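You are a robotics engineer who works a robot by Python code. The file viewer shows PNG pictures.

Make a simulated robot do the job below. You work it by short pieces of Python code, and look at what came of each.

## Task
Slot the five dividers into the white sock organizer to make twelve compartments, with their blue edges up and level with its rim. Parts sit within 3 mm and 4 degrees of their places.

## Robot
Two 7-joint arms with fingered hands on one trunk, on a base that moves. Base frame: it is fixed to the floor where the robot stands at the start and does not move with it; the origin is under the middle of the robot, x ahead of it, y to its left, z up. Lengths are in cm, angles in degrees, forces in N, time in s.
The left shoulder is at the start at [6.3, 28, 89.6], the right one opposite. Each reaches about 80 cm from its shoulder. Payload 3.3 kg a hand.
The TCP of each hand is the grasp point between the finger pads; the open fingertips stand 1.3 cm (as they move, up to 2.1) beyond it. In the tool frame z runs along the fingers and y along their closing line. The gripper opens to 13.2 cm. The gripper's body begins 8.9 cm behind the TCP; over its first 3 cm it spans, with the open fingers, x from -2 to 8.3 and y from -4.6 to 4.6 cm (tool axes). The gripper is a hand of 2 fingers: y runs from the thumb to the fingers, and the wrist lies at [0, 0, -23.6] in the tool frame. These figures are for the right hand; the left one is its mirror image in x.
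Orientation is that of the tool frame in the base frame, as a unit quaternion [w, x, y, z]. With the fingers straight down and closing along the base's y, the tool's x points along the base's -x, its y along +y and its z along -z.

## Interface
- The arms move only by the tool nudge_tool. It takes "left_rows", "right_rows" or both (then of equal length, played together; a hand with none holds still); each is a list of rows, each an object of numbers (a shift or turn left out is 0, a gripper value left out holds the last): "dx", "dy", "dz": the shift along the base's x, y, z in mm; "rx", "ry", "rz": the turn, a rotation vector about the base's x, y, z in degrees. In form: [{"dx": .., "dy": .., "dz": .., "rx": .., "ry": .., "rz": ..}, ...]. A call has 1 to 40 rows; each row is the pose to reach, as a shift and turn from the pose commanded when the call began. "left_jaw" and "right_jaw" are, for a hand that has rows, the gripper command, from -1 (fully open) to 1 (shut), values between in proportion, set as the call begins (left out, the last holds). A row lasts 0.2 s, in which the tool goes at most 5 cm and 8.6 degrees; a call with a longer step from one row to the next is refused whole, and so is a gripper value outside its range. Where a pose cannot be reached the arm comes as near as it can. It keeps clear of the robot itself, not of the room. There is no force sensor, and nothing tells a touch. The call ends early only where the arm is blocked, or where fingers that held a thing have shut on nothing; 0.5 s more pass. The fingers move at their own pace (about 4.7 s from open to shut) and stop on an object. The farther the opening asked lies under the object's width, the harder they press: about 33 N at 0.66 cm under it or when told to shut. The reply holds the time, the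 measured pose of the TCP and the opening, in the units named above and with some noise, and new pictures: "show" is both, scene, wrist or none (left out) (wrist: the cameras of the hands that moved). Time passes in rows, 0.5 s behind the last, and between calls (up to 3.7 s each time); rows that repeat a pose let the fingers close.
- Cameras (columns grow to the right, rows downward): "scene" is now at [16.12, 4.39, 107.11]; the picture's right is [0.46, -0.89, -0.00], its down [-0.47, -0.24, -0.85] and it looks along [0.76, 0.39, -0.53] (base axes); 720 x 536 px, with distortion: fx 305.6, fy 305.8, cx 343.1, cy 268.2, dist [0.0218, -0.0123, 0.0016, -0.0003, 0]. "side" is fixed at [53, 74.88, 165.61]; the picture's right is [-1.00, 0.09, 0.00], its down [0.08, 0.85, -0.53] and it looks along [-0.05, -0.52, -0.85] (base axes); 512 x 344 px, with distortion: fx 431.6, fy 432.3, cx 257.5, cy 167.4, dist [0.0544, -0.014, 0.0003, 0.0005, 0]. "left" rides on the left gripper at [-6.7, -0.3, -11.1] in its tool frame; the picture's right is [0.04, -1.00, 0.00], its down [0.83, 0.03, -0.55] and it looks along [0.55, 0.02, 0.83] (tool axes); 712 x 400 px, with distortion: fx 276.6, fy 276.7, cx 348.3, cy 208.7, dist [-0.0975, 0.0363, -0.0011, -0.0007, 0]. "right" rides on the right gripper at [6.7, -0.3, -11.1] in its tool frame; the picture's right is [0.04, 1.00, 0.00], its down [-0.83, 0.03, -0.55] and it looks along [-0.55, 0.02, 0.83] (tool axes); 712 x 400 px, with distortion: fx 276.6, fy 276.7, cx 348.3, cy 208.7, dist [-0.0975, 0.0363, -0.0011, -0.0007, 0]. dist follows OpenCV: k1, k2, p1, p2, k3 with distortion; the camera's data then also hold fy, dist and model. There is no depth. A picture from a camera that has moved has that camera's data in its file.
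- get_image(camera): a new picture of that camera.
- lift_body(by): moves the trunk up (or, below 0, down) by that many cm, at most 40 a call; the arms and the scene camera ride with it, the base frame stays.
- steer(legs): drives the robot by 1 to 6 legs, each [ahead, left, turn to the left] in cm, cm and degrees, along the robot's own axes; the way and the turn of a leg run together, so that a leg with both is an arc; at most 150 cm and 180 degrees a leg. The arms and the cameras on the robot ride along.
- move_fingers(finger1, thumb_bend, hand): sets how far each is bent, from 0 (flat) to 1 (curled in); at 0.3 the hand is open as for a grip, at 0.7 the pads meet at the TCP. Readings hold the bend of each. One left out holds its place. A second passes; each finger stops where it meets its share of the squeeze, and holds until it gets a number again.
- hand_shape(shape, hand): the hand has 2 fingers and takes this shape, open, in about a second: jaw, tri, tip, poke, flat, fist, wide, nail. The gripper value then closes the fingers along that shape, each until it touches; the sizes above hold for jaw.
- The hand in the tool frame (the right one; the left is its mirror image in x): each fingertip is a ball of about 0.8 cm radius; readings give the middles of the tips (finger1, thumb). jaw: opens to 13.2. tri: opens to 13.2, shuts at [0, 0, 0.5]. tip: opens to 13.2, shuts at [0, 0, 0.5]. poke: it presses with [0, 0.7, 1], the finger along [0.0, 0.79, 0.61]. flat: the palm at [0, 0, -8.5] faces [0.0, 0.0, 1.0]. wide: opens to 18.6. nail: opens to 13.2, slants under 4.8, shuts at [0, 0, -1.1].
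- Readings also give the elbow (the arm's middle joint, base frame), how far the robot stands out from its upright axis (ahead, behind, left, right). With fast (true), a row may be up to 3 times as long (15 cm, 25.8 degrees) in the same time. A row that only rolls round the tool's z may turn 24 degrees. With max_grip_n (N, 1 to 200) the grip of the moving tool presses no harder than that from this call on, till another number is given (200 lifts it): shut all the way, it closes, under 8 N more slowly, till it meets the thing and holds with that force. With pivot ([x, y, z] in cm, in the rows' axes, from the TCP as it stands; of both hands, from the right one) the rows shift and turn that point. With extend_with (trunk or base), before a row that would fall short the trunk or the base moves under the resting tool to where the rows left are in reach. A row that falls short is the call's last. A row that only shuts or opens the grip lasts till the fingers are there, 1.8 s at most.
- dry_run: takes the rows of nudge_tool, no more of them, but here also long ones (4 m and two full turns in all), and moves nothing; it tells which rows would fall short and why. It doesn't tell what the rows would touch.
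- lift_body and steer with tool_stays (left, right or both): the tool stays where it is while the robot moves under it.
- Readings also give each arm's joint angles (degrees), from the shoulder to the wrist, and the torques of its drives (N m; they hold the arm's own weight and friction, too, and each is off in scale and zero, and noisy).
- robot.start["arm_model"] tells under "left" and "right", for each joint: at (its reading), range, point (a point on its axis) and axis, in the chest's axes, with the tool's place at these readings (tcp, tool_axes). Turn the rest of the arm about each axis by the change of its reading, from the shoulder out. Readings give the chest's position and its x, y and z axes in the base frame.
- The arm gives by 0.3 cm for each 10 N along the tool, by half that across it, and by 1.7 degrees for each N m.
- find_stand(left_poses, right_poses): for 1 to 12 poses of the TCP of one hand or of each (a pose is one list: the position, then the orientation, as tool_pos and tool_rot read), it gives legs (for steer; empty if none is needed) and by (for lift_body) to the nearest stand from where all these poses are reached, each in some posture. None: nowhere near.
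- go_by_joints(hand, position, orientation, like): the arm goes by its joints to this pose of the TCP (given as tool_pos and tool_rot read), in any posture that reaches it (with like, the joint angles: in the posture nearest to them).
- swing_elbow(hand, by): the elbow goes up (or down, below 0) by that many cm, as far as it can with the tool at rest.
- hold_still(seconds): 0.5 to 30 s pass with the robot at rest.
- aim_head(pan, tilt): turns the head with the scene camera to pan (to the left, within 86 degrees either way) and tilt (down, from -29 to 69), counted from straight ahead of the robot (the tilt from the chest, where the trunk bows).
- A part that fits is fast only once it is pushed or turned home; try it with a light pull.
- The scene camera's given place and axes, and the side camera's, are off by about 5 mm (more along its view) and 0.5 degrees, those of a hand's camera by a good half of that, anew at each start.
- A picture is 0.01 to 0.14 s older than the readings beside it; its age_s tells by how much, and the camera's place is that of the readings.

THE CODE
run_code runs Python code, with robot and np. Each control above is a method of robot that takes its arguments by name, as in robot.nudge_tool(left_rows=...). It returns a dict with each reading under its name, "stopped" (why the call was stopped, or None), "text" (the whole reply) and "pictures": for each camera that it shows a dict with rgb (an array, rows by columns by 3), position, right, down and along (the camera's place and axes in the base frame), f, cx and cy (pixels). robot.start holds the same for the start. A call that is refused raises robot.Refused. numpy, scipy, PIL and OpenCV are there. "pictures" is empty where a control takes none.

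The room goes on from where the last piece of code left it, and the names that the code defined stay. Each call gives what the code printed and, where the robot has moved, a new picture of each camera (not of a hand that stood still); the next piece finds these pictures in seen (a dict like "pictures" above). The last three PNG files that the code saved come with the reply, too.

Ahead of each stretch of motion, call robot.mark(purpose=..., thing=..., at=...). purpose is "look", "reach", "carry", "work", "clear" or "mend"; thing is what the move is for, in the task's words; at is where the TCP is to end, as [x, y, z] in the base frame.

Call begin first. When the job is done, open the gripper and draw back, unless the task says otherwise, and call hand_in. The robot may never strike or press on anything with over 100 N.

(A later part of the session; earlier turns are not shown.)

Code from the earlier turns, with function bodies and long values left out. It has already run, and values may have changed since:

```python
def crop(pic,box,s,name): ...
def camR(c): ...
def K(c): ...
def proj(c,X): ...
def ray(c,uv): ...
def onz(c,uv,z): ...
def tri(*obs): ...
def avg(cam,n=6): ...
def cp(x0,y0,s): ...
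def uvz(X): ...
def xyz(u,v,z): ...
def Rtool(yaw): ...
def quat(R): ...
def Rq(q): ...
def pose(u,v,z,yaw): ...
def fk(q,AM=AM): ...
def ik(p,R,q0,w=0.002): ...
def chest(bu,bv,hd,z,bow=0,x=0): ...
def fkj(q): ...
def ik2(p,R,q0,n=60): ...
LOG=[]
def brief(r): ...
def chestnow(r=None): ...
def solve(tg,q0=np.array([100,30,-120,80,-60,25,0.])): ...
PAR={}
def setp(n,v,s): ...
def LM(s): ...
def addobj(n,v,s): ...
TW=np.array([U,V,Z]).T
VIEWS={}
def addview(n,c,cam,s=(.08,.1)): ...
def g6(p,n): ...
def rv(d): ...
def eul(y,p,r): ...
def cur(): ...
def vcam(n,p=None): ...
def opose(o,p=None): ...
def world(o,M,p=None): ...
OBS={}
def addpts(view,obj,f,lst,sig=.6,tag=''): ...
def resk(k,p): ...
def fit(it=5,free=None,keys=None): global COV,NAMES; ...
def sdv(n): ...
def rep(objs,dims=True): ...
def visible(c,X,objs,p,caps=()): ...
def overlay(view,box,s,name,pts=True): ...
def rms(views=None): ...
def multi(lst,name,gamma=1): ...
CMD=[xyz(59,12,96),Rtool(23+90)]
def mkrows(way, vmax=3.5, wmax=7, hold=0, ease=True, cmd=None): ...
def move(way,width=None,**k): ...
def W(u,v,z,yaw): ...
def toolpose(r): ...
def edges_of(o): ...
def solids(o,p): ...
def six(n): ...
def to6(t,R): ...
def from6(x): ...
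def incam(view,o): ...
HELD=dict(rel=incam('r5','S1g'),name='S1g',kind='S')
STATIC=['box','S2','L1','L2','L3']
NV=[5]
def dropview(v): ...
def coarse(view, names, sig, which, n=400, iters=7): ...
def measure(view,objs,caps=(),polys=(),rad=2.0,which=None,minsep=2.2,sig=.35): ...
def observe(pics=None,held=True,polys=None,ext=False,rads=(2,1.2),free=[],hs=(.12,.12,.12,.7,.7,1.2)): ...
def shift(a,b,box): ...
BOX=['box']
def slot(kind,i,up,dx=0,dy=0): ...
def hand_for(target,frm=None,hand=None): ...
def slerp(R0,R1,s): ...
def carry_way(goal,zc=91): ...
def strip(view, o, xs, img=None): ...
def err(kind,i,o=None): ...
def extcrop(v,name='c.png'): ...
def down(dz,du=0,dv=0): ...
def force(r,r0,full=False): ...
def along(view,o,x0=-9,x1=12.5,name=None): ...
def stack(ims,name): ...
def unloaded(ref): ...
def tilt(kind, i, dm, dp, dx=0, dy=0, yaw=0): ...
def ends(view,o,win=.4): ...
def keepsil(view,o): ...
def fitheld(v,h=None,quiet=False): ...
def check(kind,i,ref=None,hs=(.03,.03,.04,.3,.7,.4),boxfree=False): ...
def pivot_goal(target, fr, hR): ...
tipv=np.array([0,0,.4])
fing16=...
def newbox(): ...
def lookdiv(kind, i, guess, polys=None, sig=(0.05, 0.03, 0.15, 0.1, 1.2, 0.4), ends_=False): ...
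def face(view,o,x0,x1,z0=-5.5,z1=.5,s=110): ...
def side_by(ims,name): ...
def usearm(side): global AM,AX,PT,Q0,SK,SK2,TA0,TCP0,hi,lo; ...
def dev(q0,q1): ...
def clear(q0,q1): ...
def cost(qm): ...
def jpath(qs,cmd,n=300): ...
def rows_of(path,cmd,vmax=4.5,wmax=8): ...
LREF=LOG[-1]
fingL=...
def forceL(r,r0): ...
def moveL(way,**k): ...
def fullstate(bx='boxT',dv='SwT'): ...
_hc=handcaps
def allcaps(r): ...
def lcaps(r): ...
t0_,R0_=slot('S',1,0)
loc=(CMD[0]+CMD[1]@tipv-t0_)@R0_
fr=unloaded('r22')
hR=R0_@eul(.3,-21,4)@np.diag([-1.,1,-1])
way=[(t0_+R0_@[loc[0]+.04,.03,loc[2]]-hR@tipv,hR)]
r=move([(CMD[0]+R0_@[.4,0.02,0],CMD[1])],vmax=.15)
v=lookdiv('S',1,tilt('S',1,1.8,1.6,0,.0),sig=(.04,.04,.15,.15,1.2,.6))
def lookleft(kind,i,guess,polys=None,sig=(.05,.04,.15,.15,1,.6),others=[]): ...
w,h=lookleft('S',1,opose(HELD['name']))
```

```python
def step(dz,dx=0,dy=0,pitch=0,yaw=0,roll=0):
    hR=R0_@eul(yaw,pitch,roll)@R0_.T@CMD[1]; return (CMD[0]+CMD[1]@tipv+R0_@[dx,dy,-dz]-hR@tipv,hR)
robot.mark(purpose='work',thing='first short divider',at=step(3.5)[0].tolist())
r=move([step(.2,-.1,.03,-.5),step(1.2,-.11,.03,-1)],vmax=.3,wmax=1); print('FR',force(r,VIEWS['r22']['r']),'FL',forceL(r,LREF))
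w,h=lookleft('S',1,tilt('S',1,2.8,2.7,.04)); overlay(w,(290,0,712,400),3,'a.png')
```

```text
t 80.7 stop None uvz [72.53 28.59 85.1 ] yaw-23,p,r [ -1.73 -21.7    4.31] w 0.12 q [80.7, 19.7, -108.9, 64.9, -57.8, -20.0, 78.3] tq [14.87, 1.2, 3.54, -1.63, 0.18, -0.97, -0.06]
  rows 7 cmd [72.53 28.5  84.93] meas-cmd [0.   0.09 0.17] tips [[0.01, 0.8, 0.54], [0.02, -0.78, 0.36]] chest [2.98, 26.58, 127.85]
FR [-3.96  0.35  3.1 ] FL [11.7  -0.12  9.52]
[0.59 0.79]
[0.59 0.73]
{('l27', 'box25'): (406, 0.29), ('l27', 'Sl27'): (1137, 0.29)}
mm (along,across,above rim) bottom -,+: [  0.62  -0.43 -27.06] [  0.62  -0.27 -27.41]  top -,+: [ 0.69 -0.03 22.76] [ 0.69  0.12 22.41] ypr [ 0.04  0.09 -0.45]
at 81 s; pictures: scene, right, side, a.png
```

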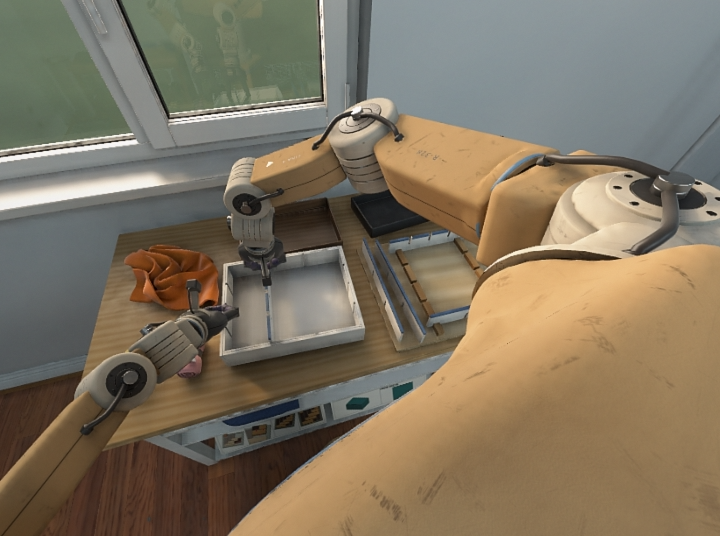

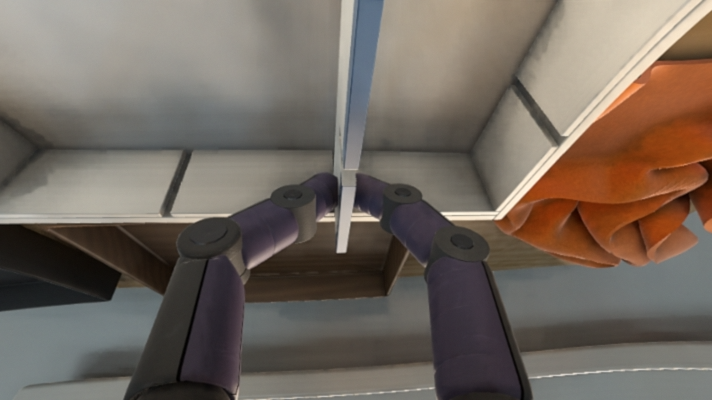

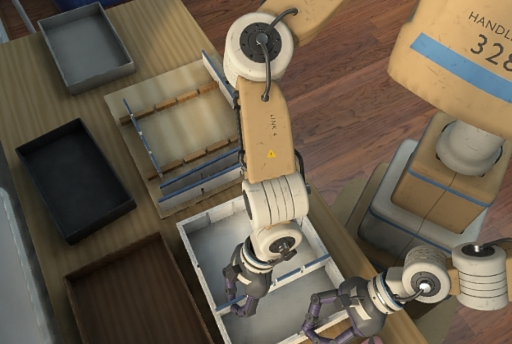

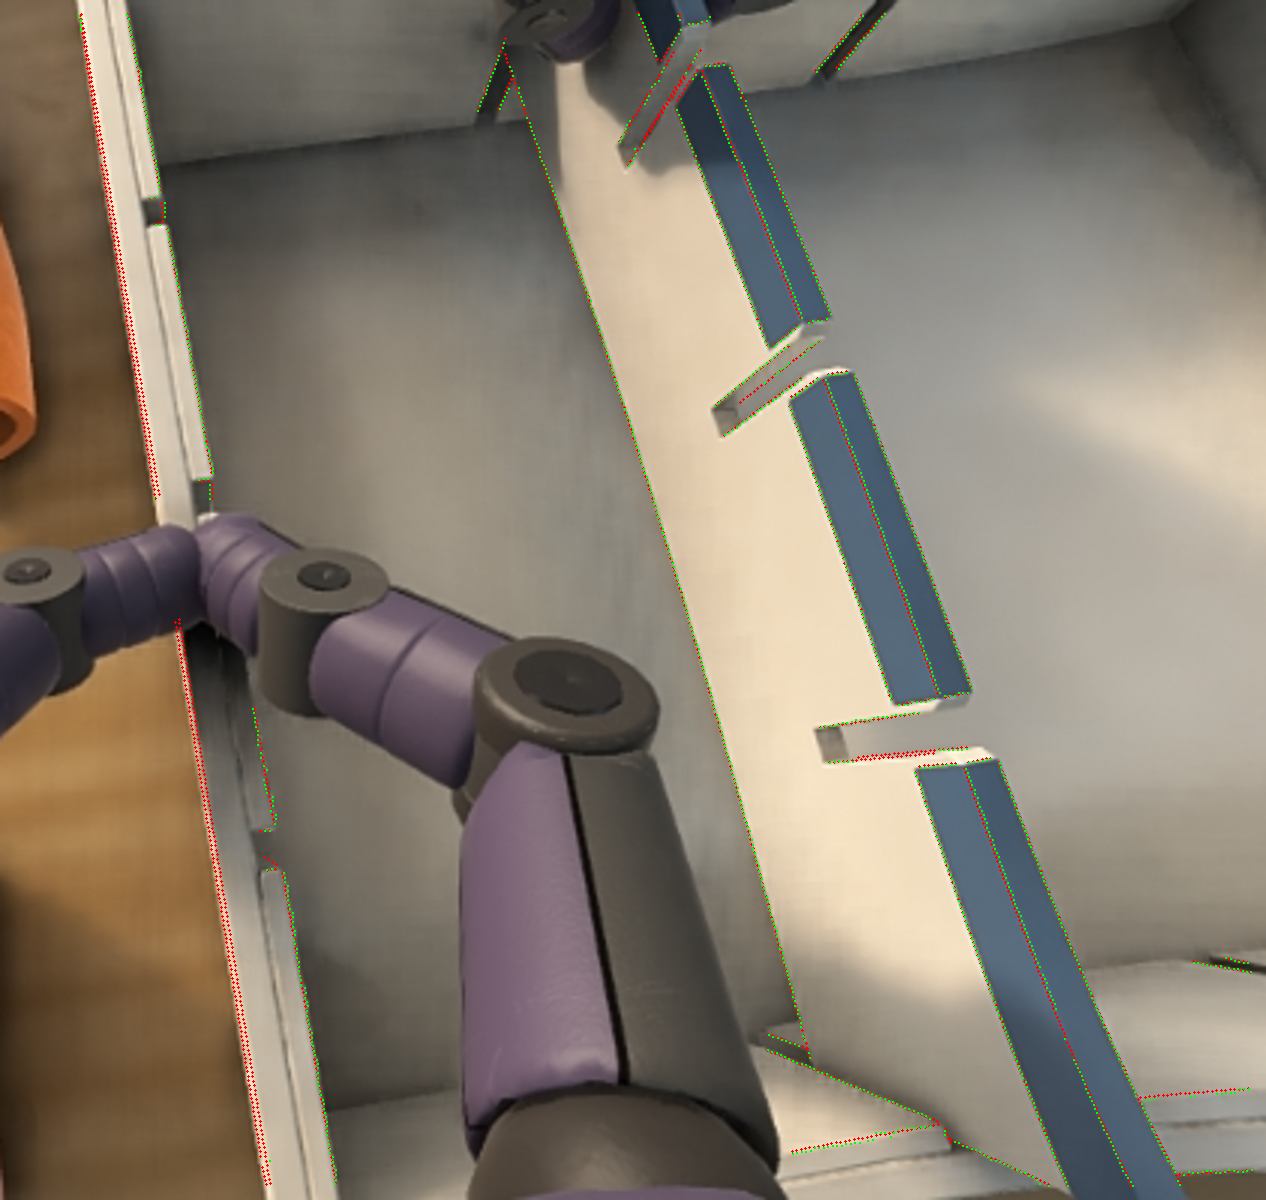

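```python
r=move([step(2.42,-.1,.0,0)],vmax=.45); print('FR',force(r,VIEWS['r22']['r']),'FL',forceL(r,LREF))
w,h=lookleft('S',1,tilt('S',1,4.98,4.98,.04)); overlay(w,(290,0,712,400),3,'a.png')
```

```text
t 82.6 stop None uvz [72.4  28.53 82.72] yaw-23,p,r [ -1.97 -21.92   4.32] w 0.1 q [78.6, 17.9, -112.1, 61.5, -53.5, -19.1, 77.9] tq [12.35, 0.08, 3.16, 0.19, -0.36, 0.12, 0.05]
  rows 8 cmd [72.43 28.51 82.51] meas-cmd [-0.02  0.02  0.21] tips [[0.01, 0.8, 0.54], [0.02, -0.78, 0.36]] chest [3.1, 26.65, 127.95]
FR [0.99 1.09 4.29] FL [ 6.83  0.97 13.26]
[0.55 0.81]
[0.69 0.74]
{('l28', 'box25'): (405, 0.34), ('l28', 'Sl28'): (760, 0.26)}
mm (along,across,above rim) bottom -,+: [  0.29   0.09 -49.37] [  0.29  -0.04 -50.18]  top -,+: [ 0.46 -0.34  0.45] [ 0.46 -0.46 -0.36] ypr [-0.03  0.2   0.48]
at 83 s; pictures: scene, right, side, a.png
```

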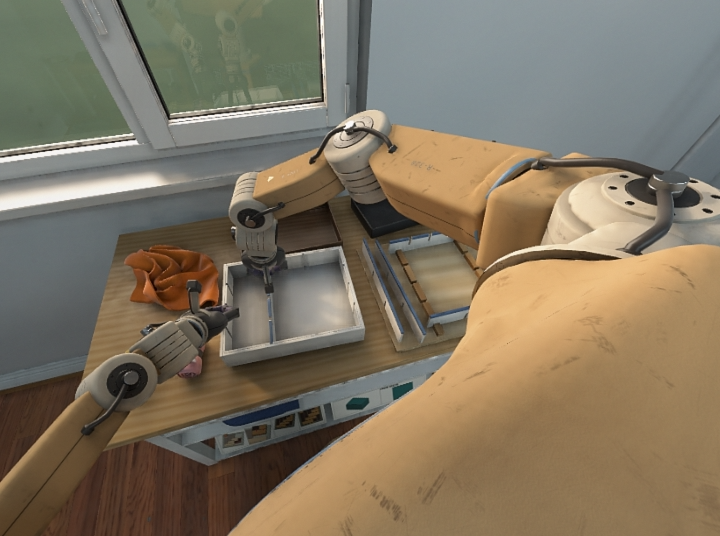

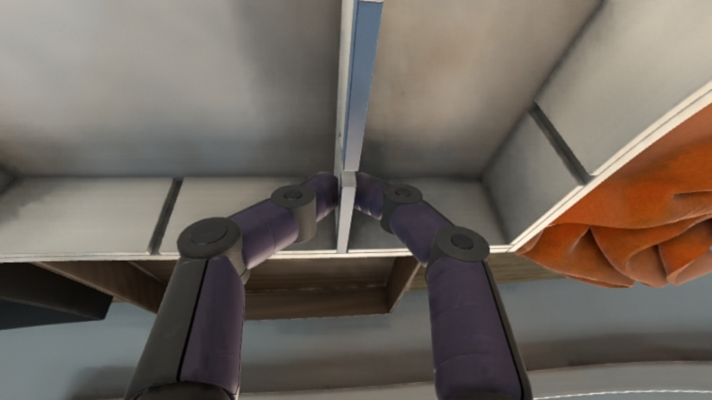

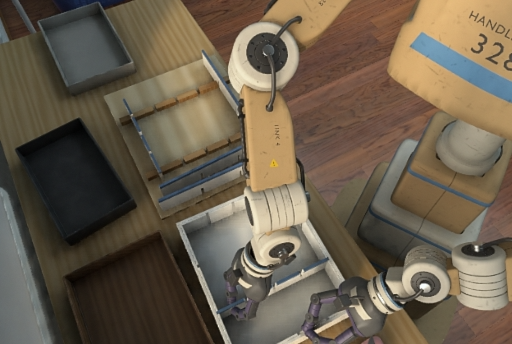

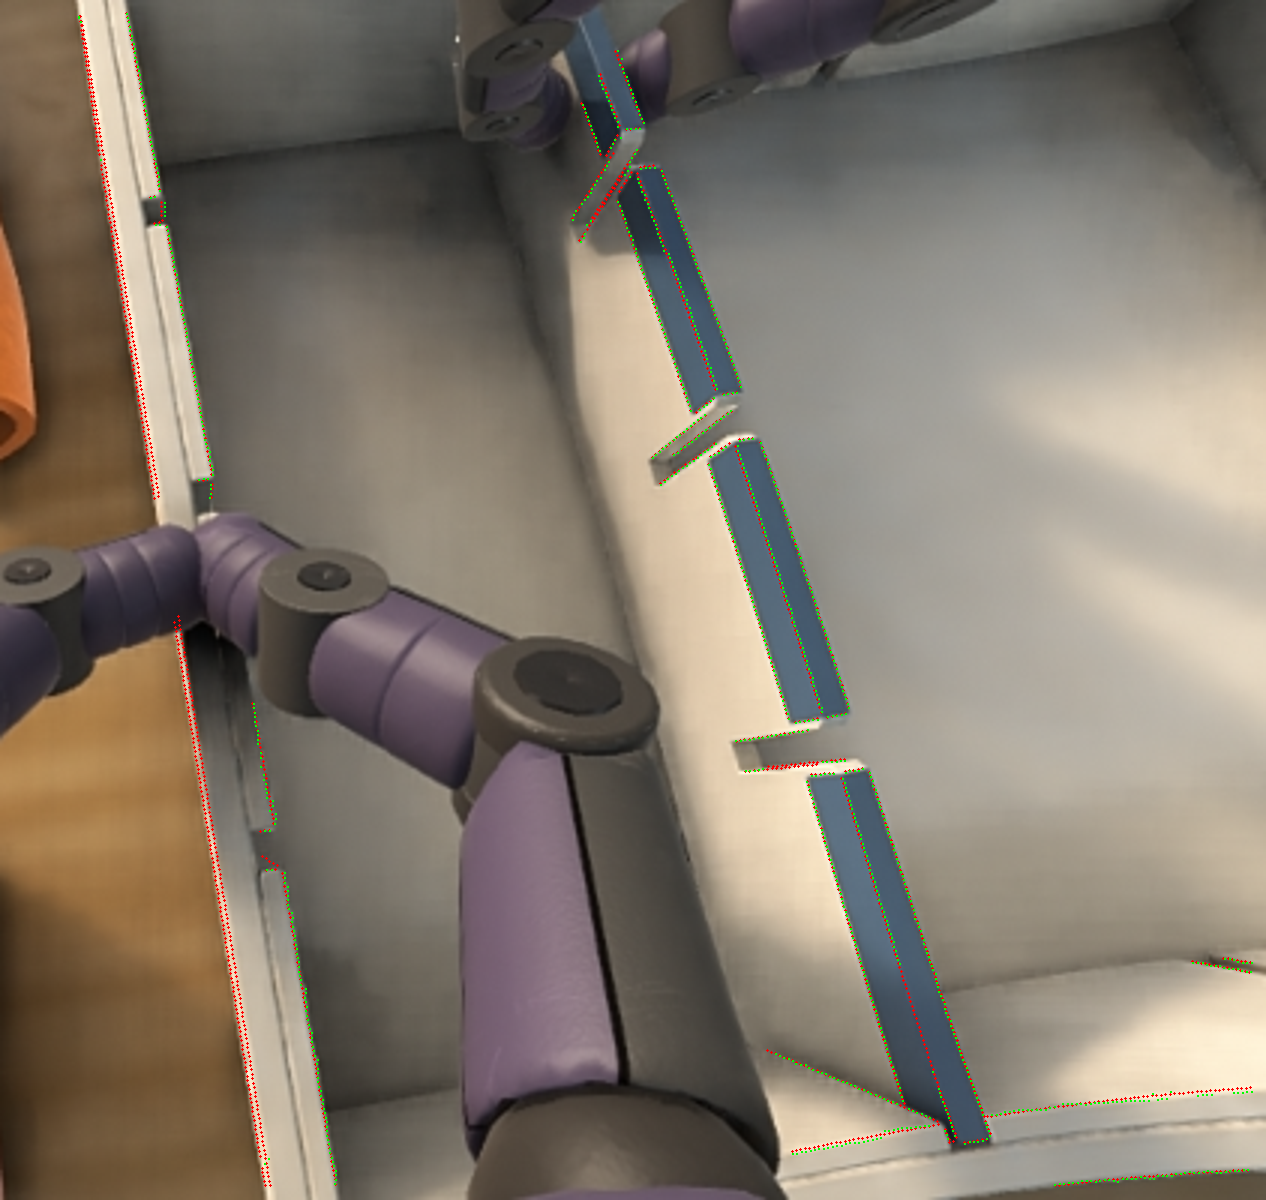

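```python
DG=np.diag([-1.,1,-1])
def grasp(o,x,depth,roll=5,pitch=0,dy=-.08,flip=False):
    t,R=opose(o); R=R@rv([0,0,180]) if flip else R; R=TW@eul(to6(t,R)[3],0,0); hR=R@eul(0,0,roll)@eul(0,pitch,0)@DG
    return t+R@[x,dy,-depth]-hR@tipv,hR
# the seated divider rides with the organizer in the model
SEATED={}
_opose=opose
def opose(o,p=None):
    if o in SEATED:
        p=p or cur();t,R=_opose(BOX[0],p);k,i=SEATED[o]
        return (t+R@[0,i*p['pv']/2,0],R) if k=='S' else (t+R@[i*p['pu'],0,0],R@rv([0,0,90]))
    return _opose(o,p)
def seat(name,kind,i): SEATED[name]=(kind,i); addobj(name,[0]*6,[1e-3]*6); STATIC.append(name)
seat('Sin1','S',1)
g=grasp('S2',-4.4,1.3); pg=(g[0]+[0,0,3.6],g[1])
p0,R0h=CMD
way=[(p0+[0,0,3.2],R0h),(p0+(pg[0]-p0)*.08+[0,0,5.2],slerp(R0h,pg[1],.1)),(p0+(pg[0]-p0)*.3+[0,0,5.5],slerp(R0h,pg[1],.35)),(p0+(pg[0]-p0)*.88+[0,0,2.5],slerp(R0h,pg[1],.92)),pg]
d=robot.dry_run(right_rows=mkrows(way))['text'];print(d)
if d.startswith('every'):
    robot.mark(purpose='clear',thing='first short divider',at=way[0][0].tolist())
    r=move([(p0+[0,0,.15],R0h)],width=1.8)
    robot.mark(purpose='reach',thing='second short divider',at=g[0].tolist())
    r=move(way); print('FL',forceL(r,LREF))
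    newbox(); v=observe(held=False,polys=fing16,ext=True,rads=(2,1.5,1.2),free=six(BOX[0])); print(g6(cur(),BOX[0])); overlay(v,(100,0,712,400),3,'a.png')
```

```text
every row is in reach
right fingertips at the last pose, as now bent (base frame): [[75.7, 9.3, 86.4], [77.2, 9.9, 86.4]]
t 83.9 stop None uvz [72.34 28.47 82.72] yaw-23,p,r [ -1.95 -21.64   4.12] w 1.81 q [78.5, 17.8, -112.0, 61.5, -53.6, -19.1, 77.9] tq [15.08, -0.11, 3.91, -0.75, 0.3, -0.27, -0.08]
  rows 1 cmd [72.43 28.51 82.66] meas-cmd [-0.08 -0.04  0.06] tips [[0.02, 1.68, 0.56], [0.02, -1.76, 0.6]] chest [3.11, 26.64, 127.94]
t 88.4 stop None uvz [ 74.17 -21.09  86.76] yaw-23,p,r [90.45  0.06  5.31] w 1.73 q [71.9, 51.1, -146.9, 12.3, -47.6, 62.2, -67.5] tq [10.11, 4.76, -0.14, -4.24, -0.21, -0.09, -0.02]
  rows 18 cmd [ 74.11 -21.01  86.83] meas-cmd [ 0.05 -0.08 -0.07] tips [[0.02, 1.68, 0.56], [0.02, -1.76, 0.6]] chest [3.11, 26.33, 128.08]
FL [ 7.01  0.56 11.92]
coarse [0.56 0.6 ]
vr29 [ 0.04  0.03 -0.07 -0.13  0.02 -0.03]
vsc29 [ 0.04  0.09  0.03 -0.03  0.01 -0.03]
vside29 [ 0.  0. -0.  0. -0.  0.]
{('r29', 'box29'): (53, 0.16), ('r29', 'S2'): (400, 0.28), ('r29', 'L1'): (606, 0.17), ('r29', 'L2'): (390, 0.16), ('r29', 'L3'): (275, 0.15), ('sc29', 'box29'): (581, 0.16), ('sc29', 'S2'): (53, 0.16), ('sc29', 'L1'): (24, 0.15), ('sc29', 'L2'): (55, 0.14), ('sc29', 'L3'): (62, 0.14), ('sc29', 'Sin1'): (31, 0.3), ('side29', 'box29'): (575, 0.3), ('side29', 'S2'): (42, 0.15), ('side29', 'L1'): (52, 0.15), ('side29', 'L2'): (42, 0.15), ('side29', 'L3'): (85, 0.15), ('side29', 'Sin1'): (69, 0.44)}
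[63.76 23.98 84.09 -2.36  0.01  0.01]
at 88 s; pictures: scene, right, side, a.png
```

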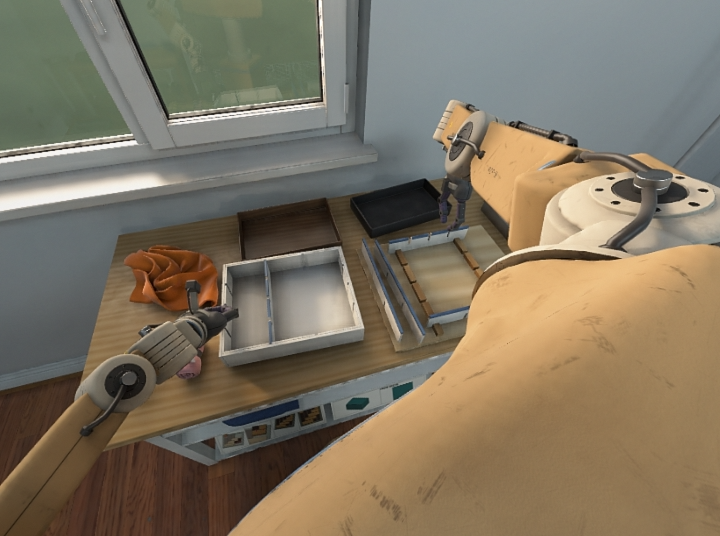

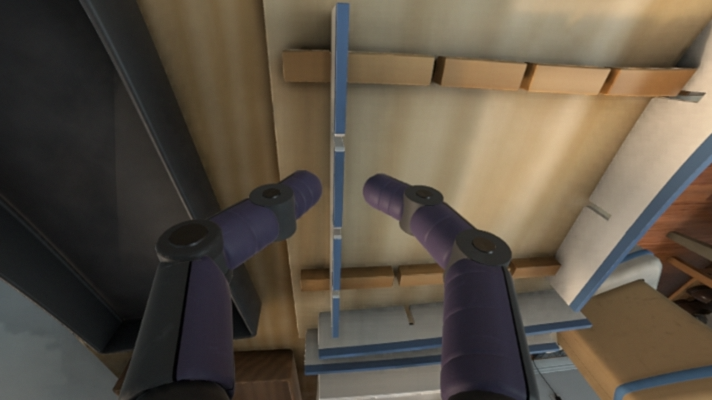

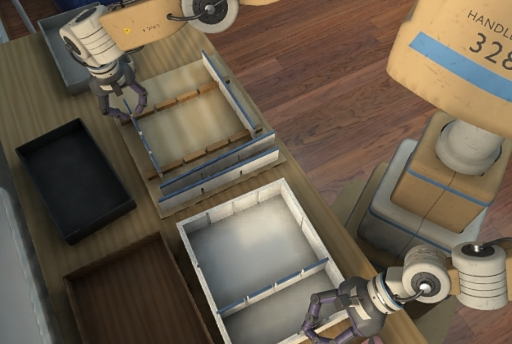

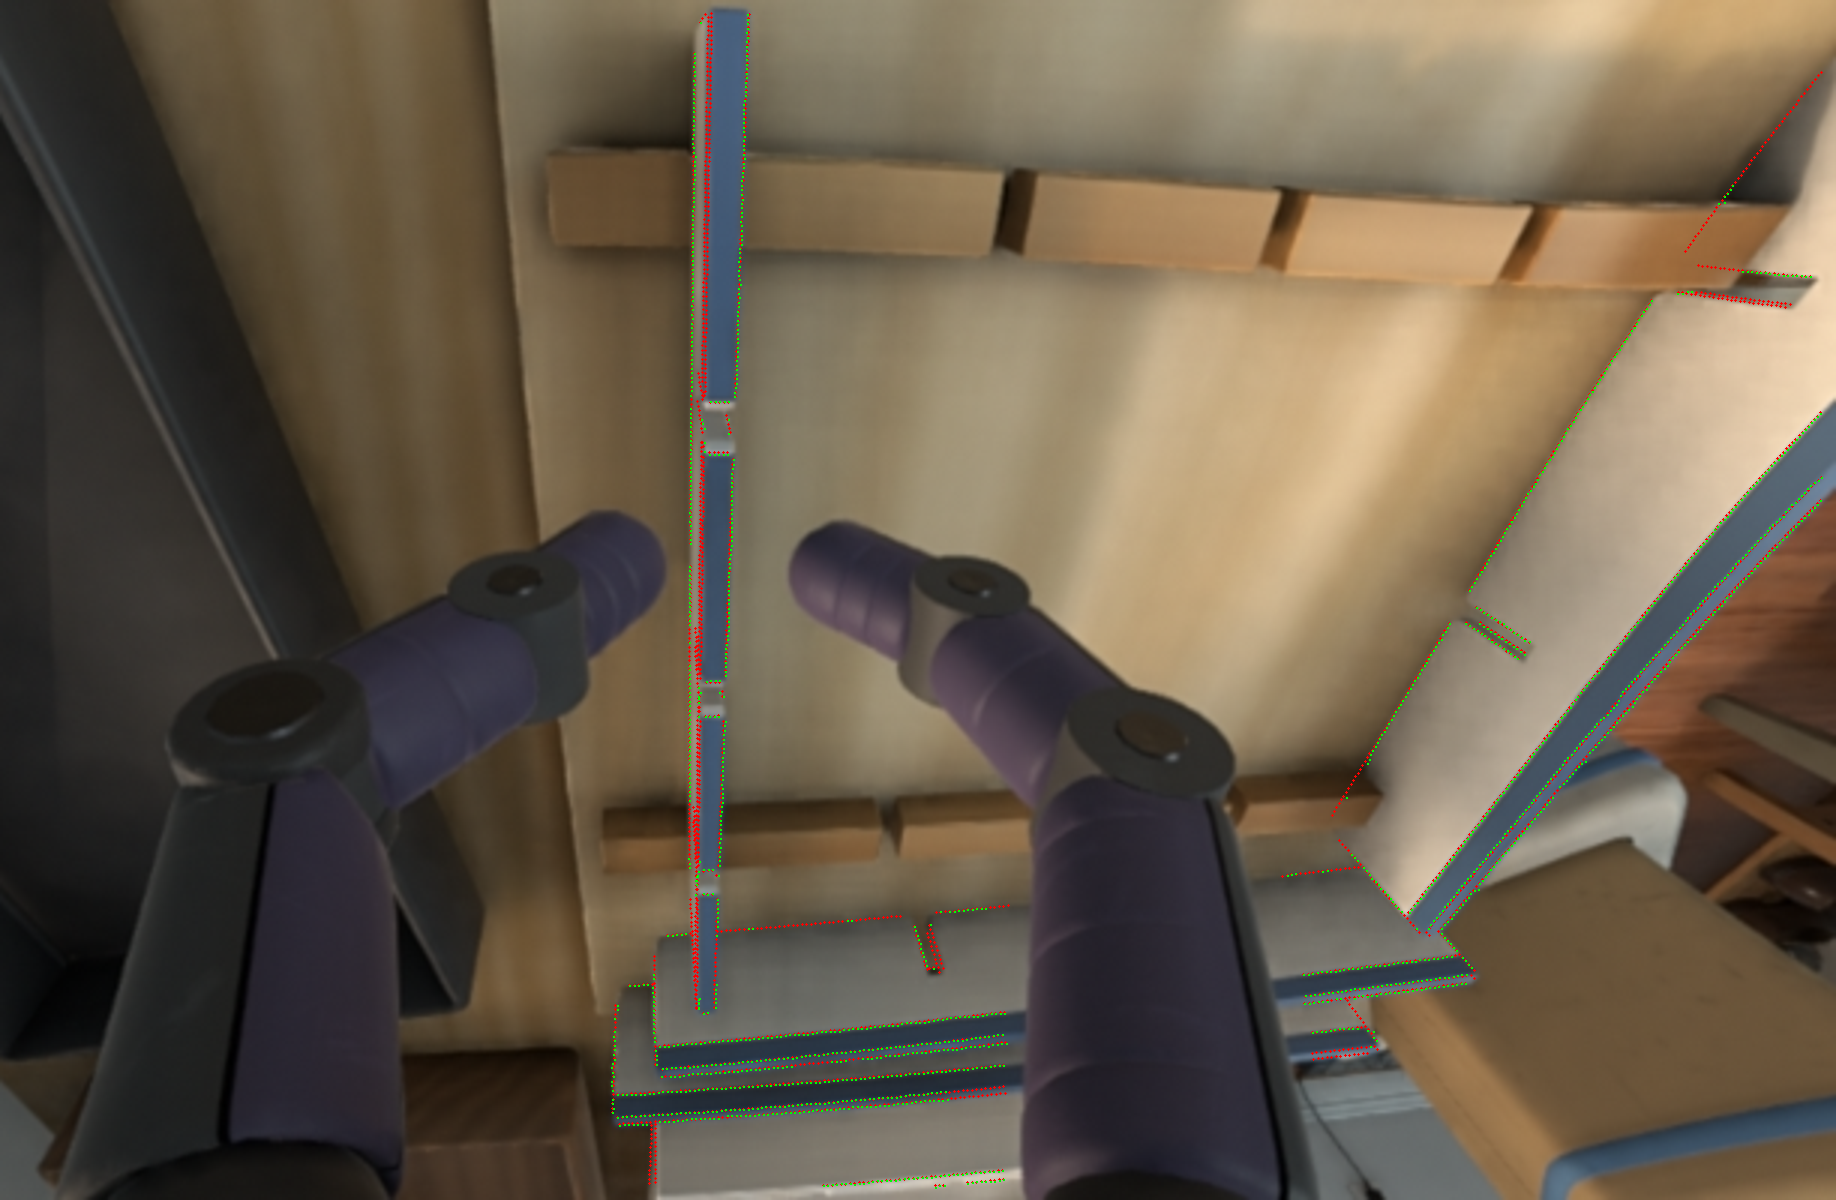

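```python
def camtip(v):  # true fingertip middle from the fitted hand camera
    c=vcam(v);return c['position']+camR(c).T@TIPC
# mean camera-to-commanded-tip offset over unloaded views
O=[]
for w in ['r8','r10','r17','r22','r29']:
    c=vcam(w);hp,hR=VIEWS[w]['cmd'];O.append(camR(c)@(hp+hR@tipv-c['position']));print(w,O[-1])
TIPC=np.mean(O,0); t,R=opose('S2'); print('tip by cam',(camtip(v)-t)@R,'by cmd',(CMD[0]+CMD[1]@tipv-t)@R)
g=grasp('S2',-4.3,1.3,pitch=13)
print(robot.dry_run(right_rows=mkrows([g,(g[0]+[0,0,7.5],g[1])],vmax=1.2))['text'])
```

```text
r8 [-0.12 -0.77 12.9 ]
r10 [-0.19 -0.81 12.87]
r17 [-0.1  -0.77 12.83]
r22 [-0.21 -0.77 12.9 ]
r29 [-0.37 -0.87 12.88]
tip by cam [-4.35  0.08  2.36] by cmd [-4.4  -0.09  2.3 ]
every row is in reach
right fingertips at the last pose, as now bent (base frame): [[74.8, 9.0, 90.4], [78.0, 10.4, 90.1]]
at 88 s; pictures: scene, side
```

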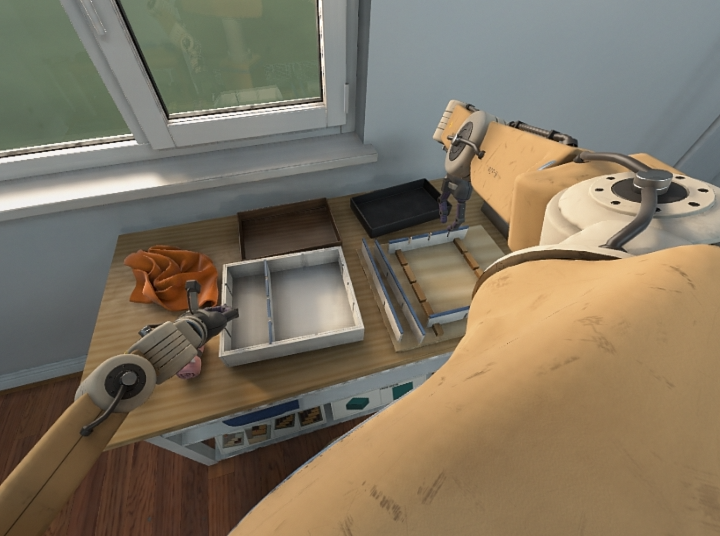

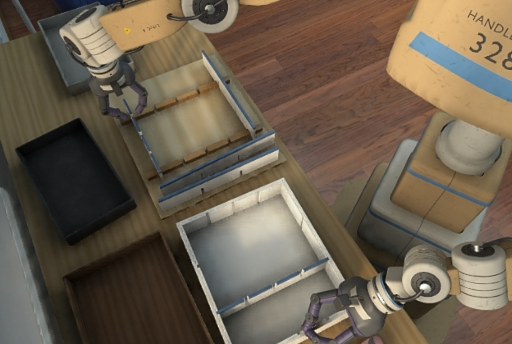

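```python
TIPC=np.mean(O[:4],0)
g=grasp('S2',-4.3,1.3,pitch=13,dy=-.18)
r=move([g],vmax=1.2,wmax=5)
v=observe(held=False,polys=fing16); print('tip by cam',(camtip(v)-t)@R); rel0=incam(v,'S2'); ref=v
if abs(((camtip(v)-t)@R)[1]+.08)<.2:
    r=move([tuple(CMD)],width=0,max_grip_n=25); print(force(r,VIEWS[ref]['r']))
    robot.mark(purpose='carry',thing='second short divider',at=xyz(59.3,19.3,83.2).tolist())
    r=move([(CMD[0]+[0,0,2.2],CMD[1])],vmax=.7); print(force(r,VIEWS[ref]['r']))
    STATIC.remove('S2'); HELD.update(rel=rel0,kind='S')
    v=observe(hs=(.12,.05,.1,.4,1,1.2)); stack([along(v,HELD['name'],-12.2,12.2)],'b.png'); overlay(v,(200,0,500,400),3,'a.png')
```

```text
t 89.9 stop None uvz [ 74.38 -20.89  83.44] yaw-23,p,r [91.26 12.78  5.17] w 1.73 q [69.1, 45.1, -143.2, 15.0, -52.8, 45.0, -64.8] tq [10.15, 4.1, -0.38, -4.19, -0.24, -0.2, 0.01]
  rows 6 cmd [ 74.21 -20.82  83.22] meas-cmd [ 0.17 -0.08  0.22] tips [[0.02, 1.68, 0.56], [0.02, -1.76, 0.6]] chest [3.22, 26.33, 127.86]
coarse [0.28 0.53]
vr30 [ 0.15  0.02 -0.02 -0.1   0.02 -0.04]
{('r30', 'S2'): (509, 0.21), ('r30', 'L1'): (437, 0.3), ('r30', 'L2'): (54, 0.15)}
tip by cam [-4.3   0.06 -1.17]
t 91.0 stop None uvz [ 74.37 -20.87  83.4 ] yaw-23,p,r [91.26 12.68  5.24] w 0.0 q [69.0, 45.1, -143.1, 15.0, -52.7, 45.0, -64.8] tq [10.18, 4.52, 0.07, -4.18, -0.25, -0.21, 0.01]
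  rows 1 cmd [ 74.21 -20.82  83.22] meas-cmd [ 0.16 -0.05  0.18] tips [[-0.02, 0.82, 0.53], [0.02, -0.77, 0.4]] chest [3.22, 26.33, 127.86]
[ 0.01 -0.01  0.01]
t 92.6 stop None uvz [ 74.34 -20.99  85.38] yaw-23,p,r [91.26 12.78  5.17] w 0.0 q [74.9, 48.1, -138.2, 20.2, -59.9, 37.7, -71.1] tq [10.87, 2.71, -0.07, -4.09, -0.15, -0.13, 0.05]
  rows 6 cmd [ 74.21 -20.82  85.42] meas-cmd [ 0.13 -0.18 -0.04] tips [[-0.02, 0.82, 0.53], [0.03, -0.63, 0.47]] chest [3.18, 26.32, 127.99]
[-0.32 -0.85 -0.69]
coarse [0.46 0.59]
coarse [0.65 0.75]
Sh31 [ 73.96 -16.56  86.33  90.43   1.56   0.13] +- [0.   0.01 0.01 0.02 0.11 0.07]
in hand [4.18 0.36 1.92] [  0.17 -11.33  -4.98]
vr31 [ 0.09 -0.05  0.   -0.09 -0.04  0.01]
{('r31', 'L1'): (666, 0.29), ('r31', 'L2'): (260, 0.15), ('r31', 'L3'): (8, 0.29), ('r31', 'Sh31'): (479, 0.28)}
at 93 s; pictures: scene, right, side, b.png, a.png
```

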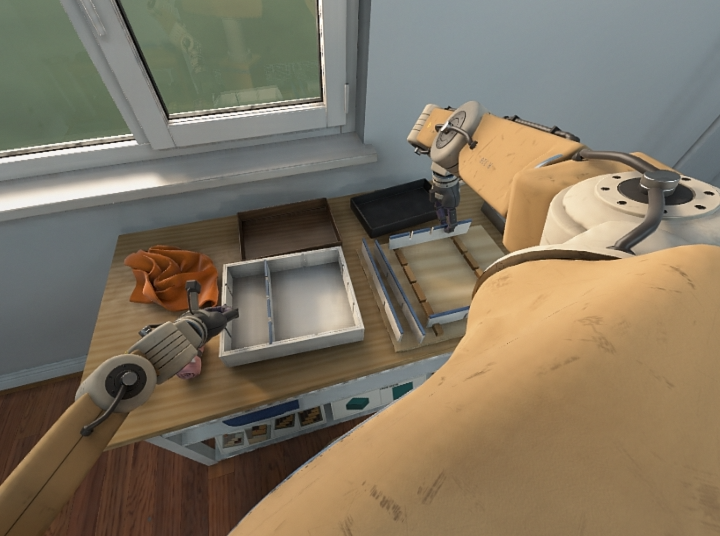

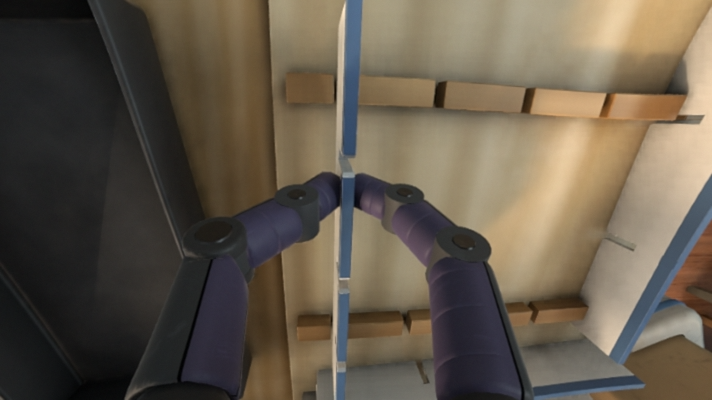

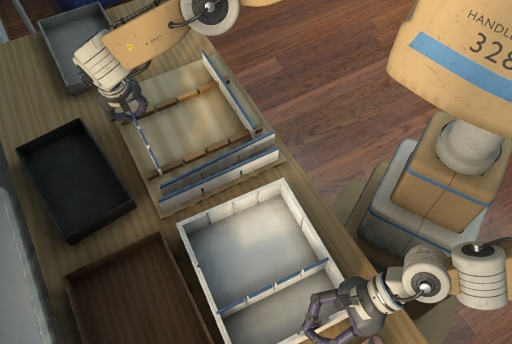

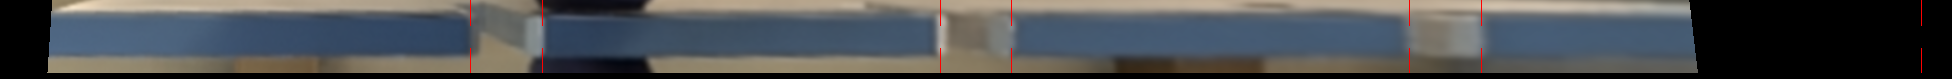

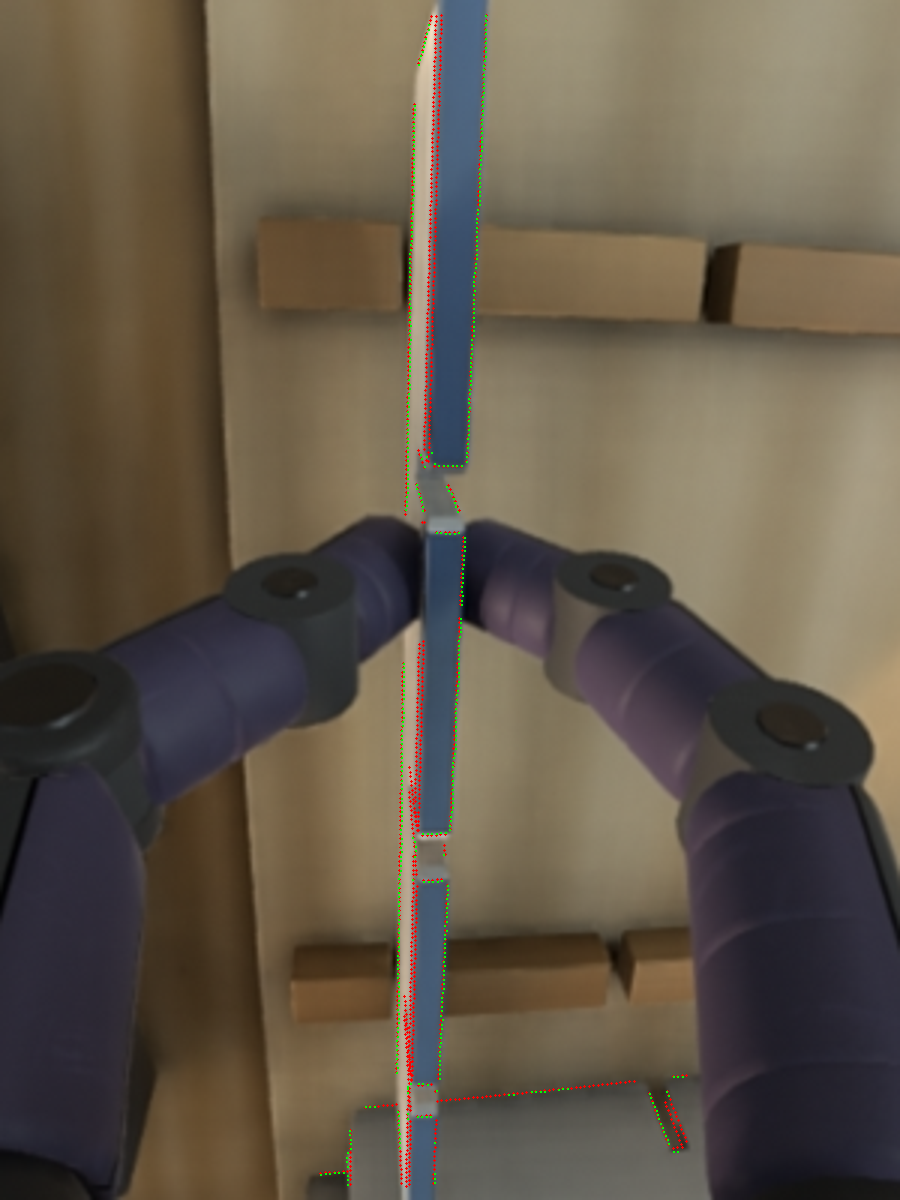

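```python
goal=hand_for(tilt('S',-1,-1.5,-.5,-.09)); way=carry_way(goal,91.3)
d=robot.dry_run(right_rows=mkrows(way+[(goal[0]-[0,0,6.5],goal[1])],vmax=3,wmax=6))['text'];print(d)
if d.startswith('every'):
    r=move(way,vmax=3,wmax=6); print('FL',forceL(r,LREF))
    newbox(); v=observe(ext=True,free=six(BOX[0]),hs=(.04,.04,.05,.3,.6,.5)); err('S',-1); print(g6(cur(),BOX[0])); ref=v
    stack([along(v,HELD['name'],-12.2,9),strip(v,HELD['name'],[(-11,-9),(-9,-7),(0,3),(4,6),(9,11)]).resize((840,533))],'b.png')
    w,h=lookleft('S',-1,opose(HELD['name']),others=['Sin1'],sig=(.05,.05,.05,.1,.3,.3)); overlay(w,(290,0,712,400),3,'a.png')
```

```text
every row is in reach
right fingertips at the last pose, as now bent (base frame): [[46.9, 41.6, 82.3], [47.4, 40.2, 82.3]]
t 97.5 stop None uvz [59.49 19.01 89.17] yaw-23,p,r [-0.97 13.99  5.21] w 0.0 q [87.1, 40.5, -106.0, 86.7, -69.0, 12.9, 80.0] tq [13.39, -0.07, 4.97, -0.02, 0.04, 0.22, -0.04]
  rows 20 cmd [59.44 19.11 89.23] meas-cmd [ 0.04 -0.1  -0.06] tips [[-0.02, 0.82, 0.53], [0.03, -0.63, 0.47]] chest [3.04, 26.51, 127.91]
FL [10.24 -0.48  9.19]
coarse [0.67 0.68]
coarse [0.69 0.71]
Sh32 [63.69 19.1  90.18 -1.82  2.78  0.19] +- [0.01 0.   0.01 0.02 0.09 0.07]
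in hand [3.85 0.3  1.95] [  0.25 -11.43  -4.84]
vr32 [ 0.07  0.04 -0.04 -0.19  0.11 -0.05]
vsc32 [-0.09  0.09 -0.06 -0.04 -0.06  0.01]
vside32 [ 0.  0. -0.  0. -0.  0.]
{('r32', 'box32'): (1682, 0.3), ('r32', 'L2'): (390, 0.48), ('r32', 'L3'): (830, 0.34), ('r32', 'Sin1'): (330, 0.34), ('sc32', 'box32'): (518, 0.17), ('sc32', 'L1'): (23, 0.12), ('sc32', 'L2'): (50, 0.15), ('sc32', 'L3'): (63, 0.16), ('sc32', 'Sin1'): (30, 0.31), ('side32', 'box32'): (463, 0.33), ('side32', 'L1'): (1, 0.29), ('side32', 'L2'): (20, 0.22), ('side32', 'L3'): (41, 0.15), ('side32', 'Sin1'): (70, 0.82), ('r32', 'Sh32'): (411, 0.18), ('sc32', 'Sh32'): (42, 0.3), ('side32', 'Sh32'): (125, 0.16)}
mm (along,across,above rim) bottom -,+: [-0.69 -2.05 16.63] [-0.98  0.18  5.21]  top -,+: [ 1.71 -2.18 66.4 ] [ 1.43  0.05 54.98] ypr [0.54 2.77 0.18]
[63.73 24.03 84.12 -2.36  0.01  0.01]
[0.67 0.78]
[0.04 1.  ]
{('l33', 'box32'): (474, 0.55), ('l33', 'Sin1'): (794, 0.29), ('l33', 'Sl33'): (44, 0.14)}
mm (along,across,above rim) bottom -,+: [-0.8  -1.61 16.04] [-1.1   0.68  4.3 ]  top -,+: [ 1.68 -1.77 65.8 ] [ 1.38  0.52 54.06] ypr [0.56 2.85 0.21]
at 98 s; pictures: scene, right, side, b.png, a.png
```

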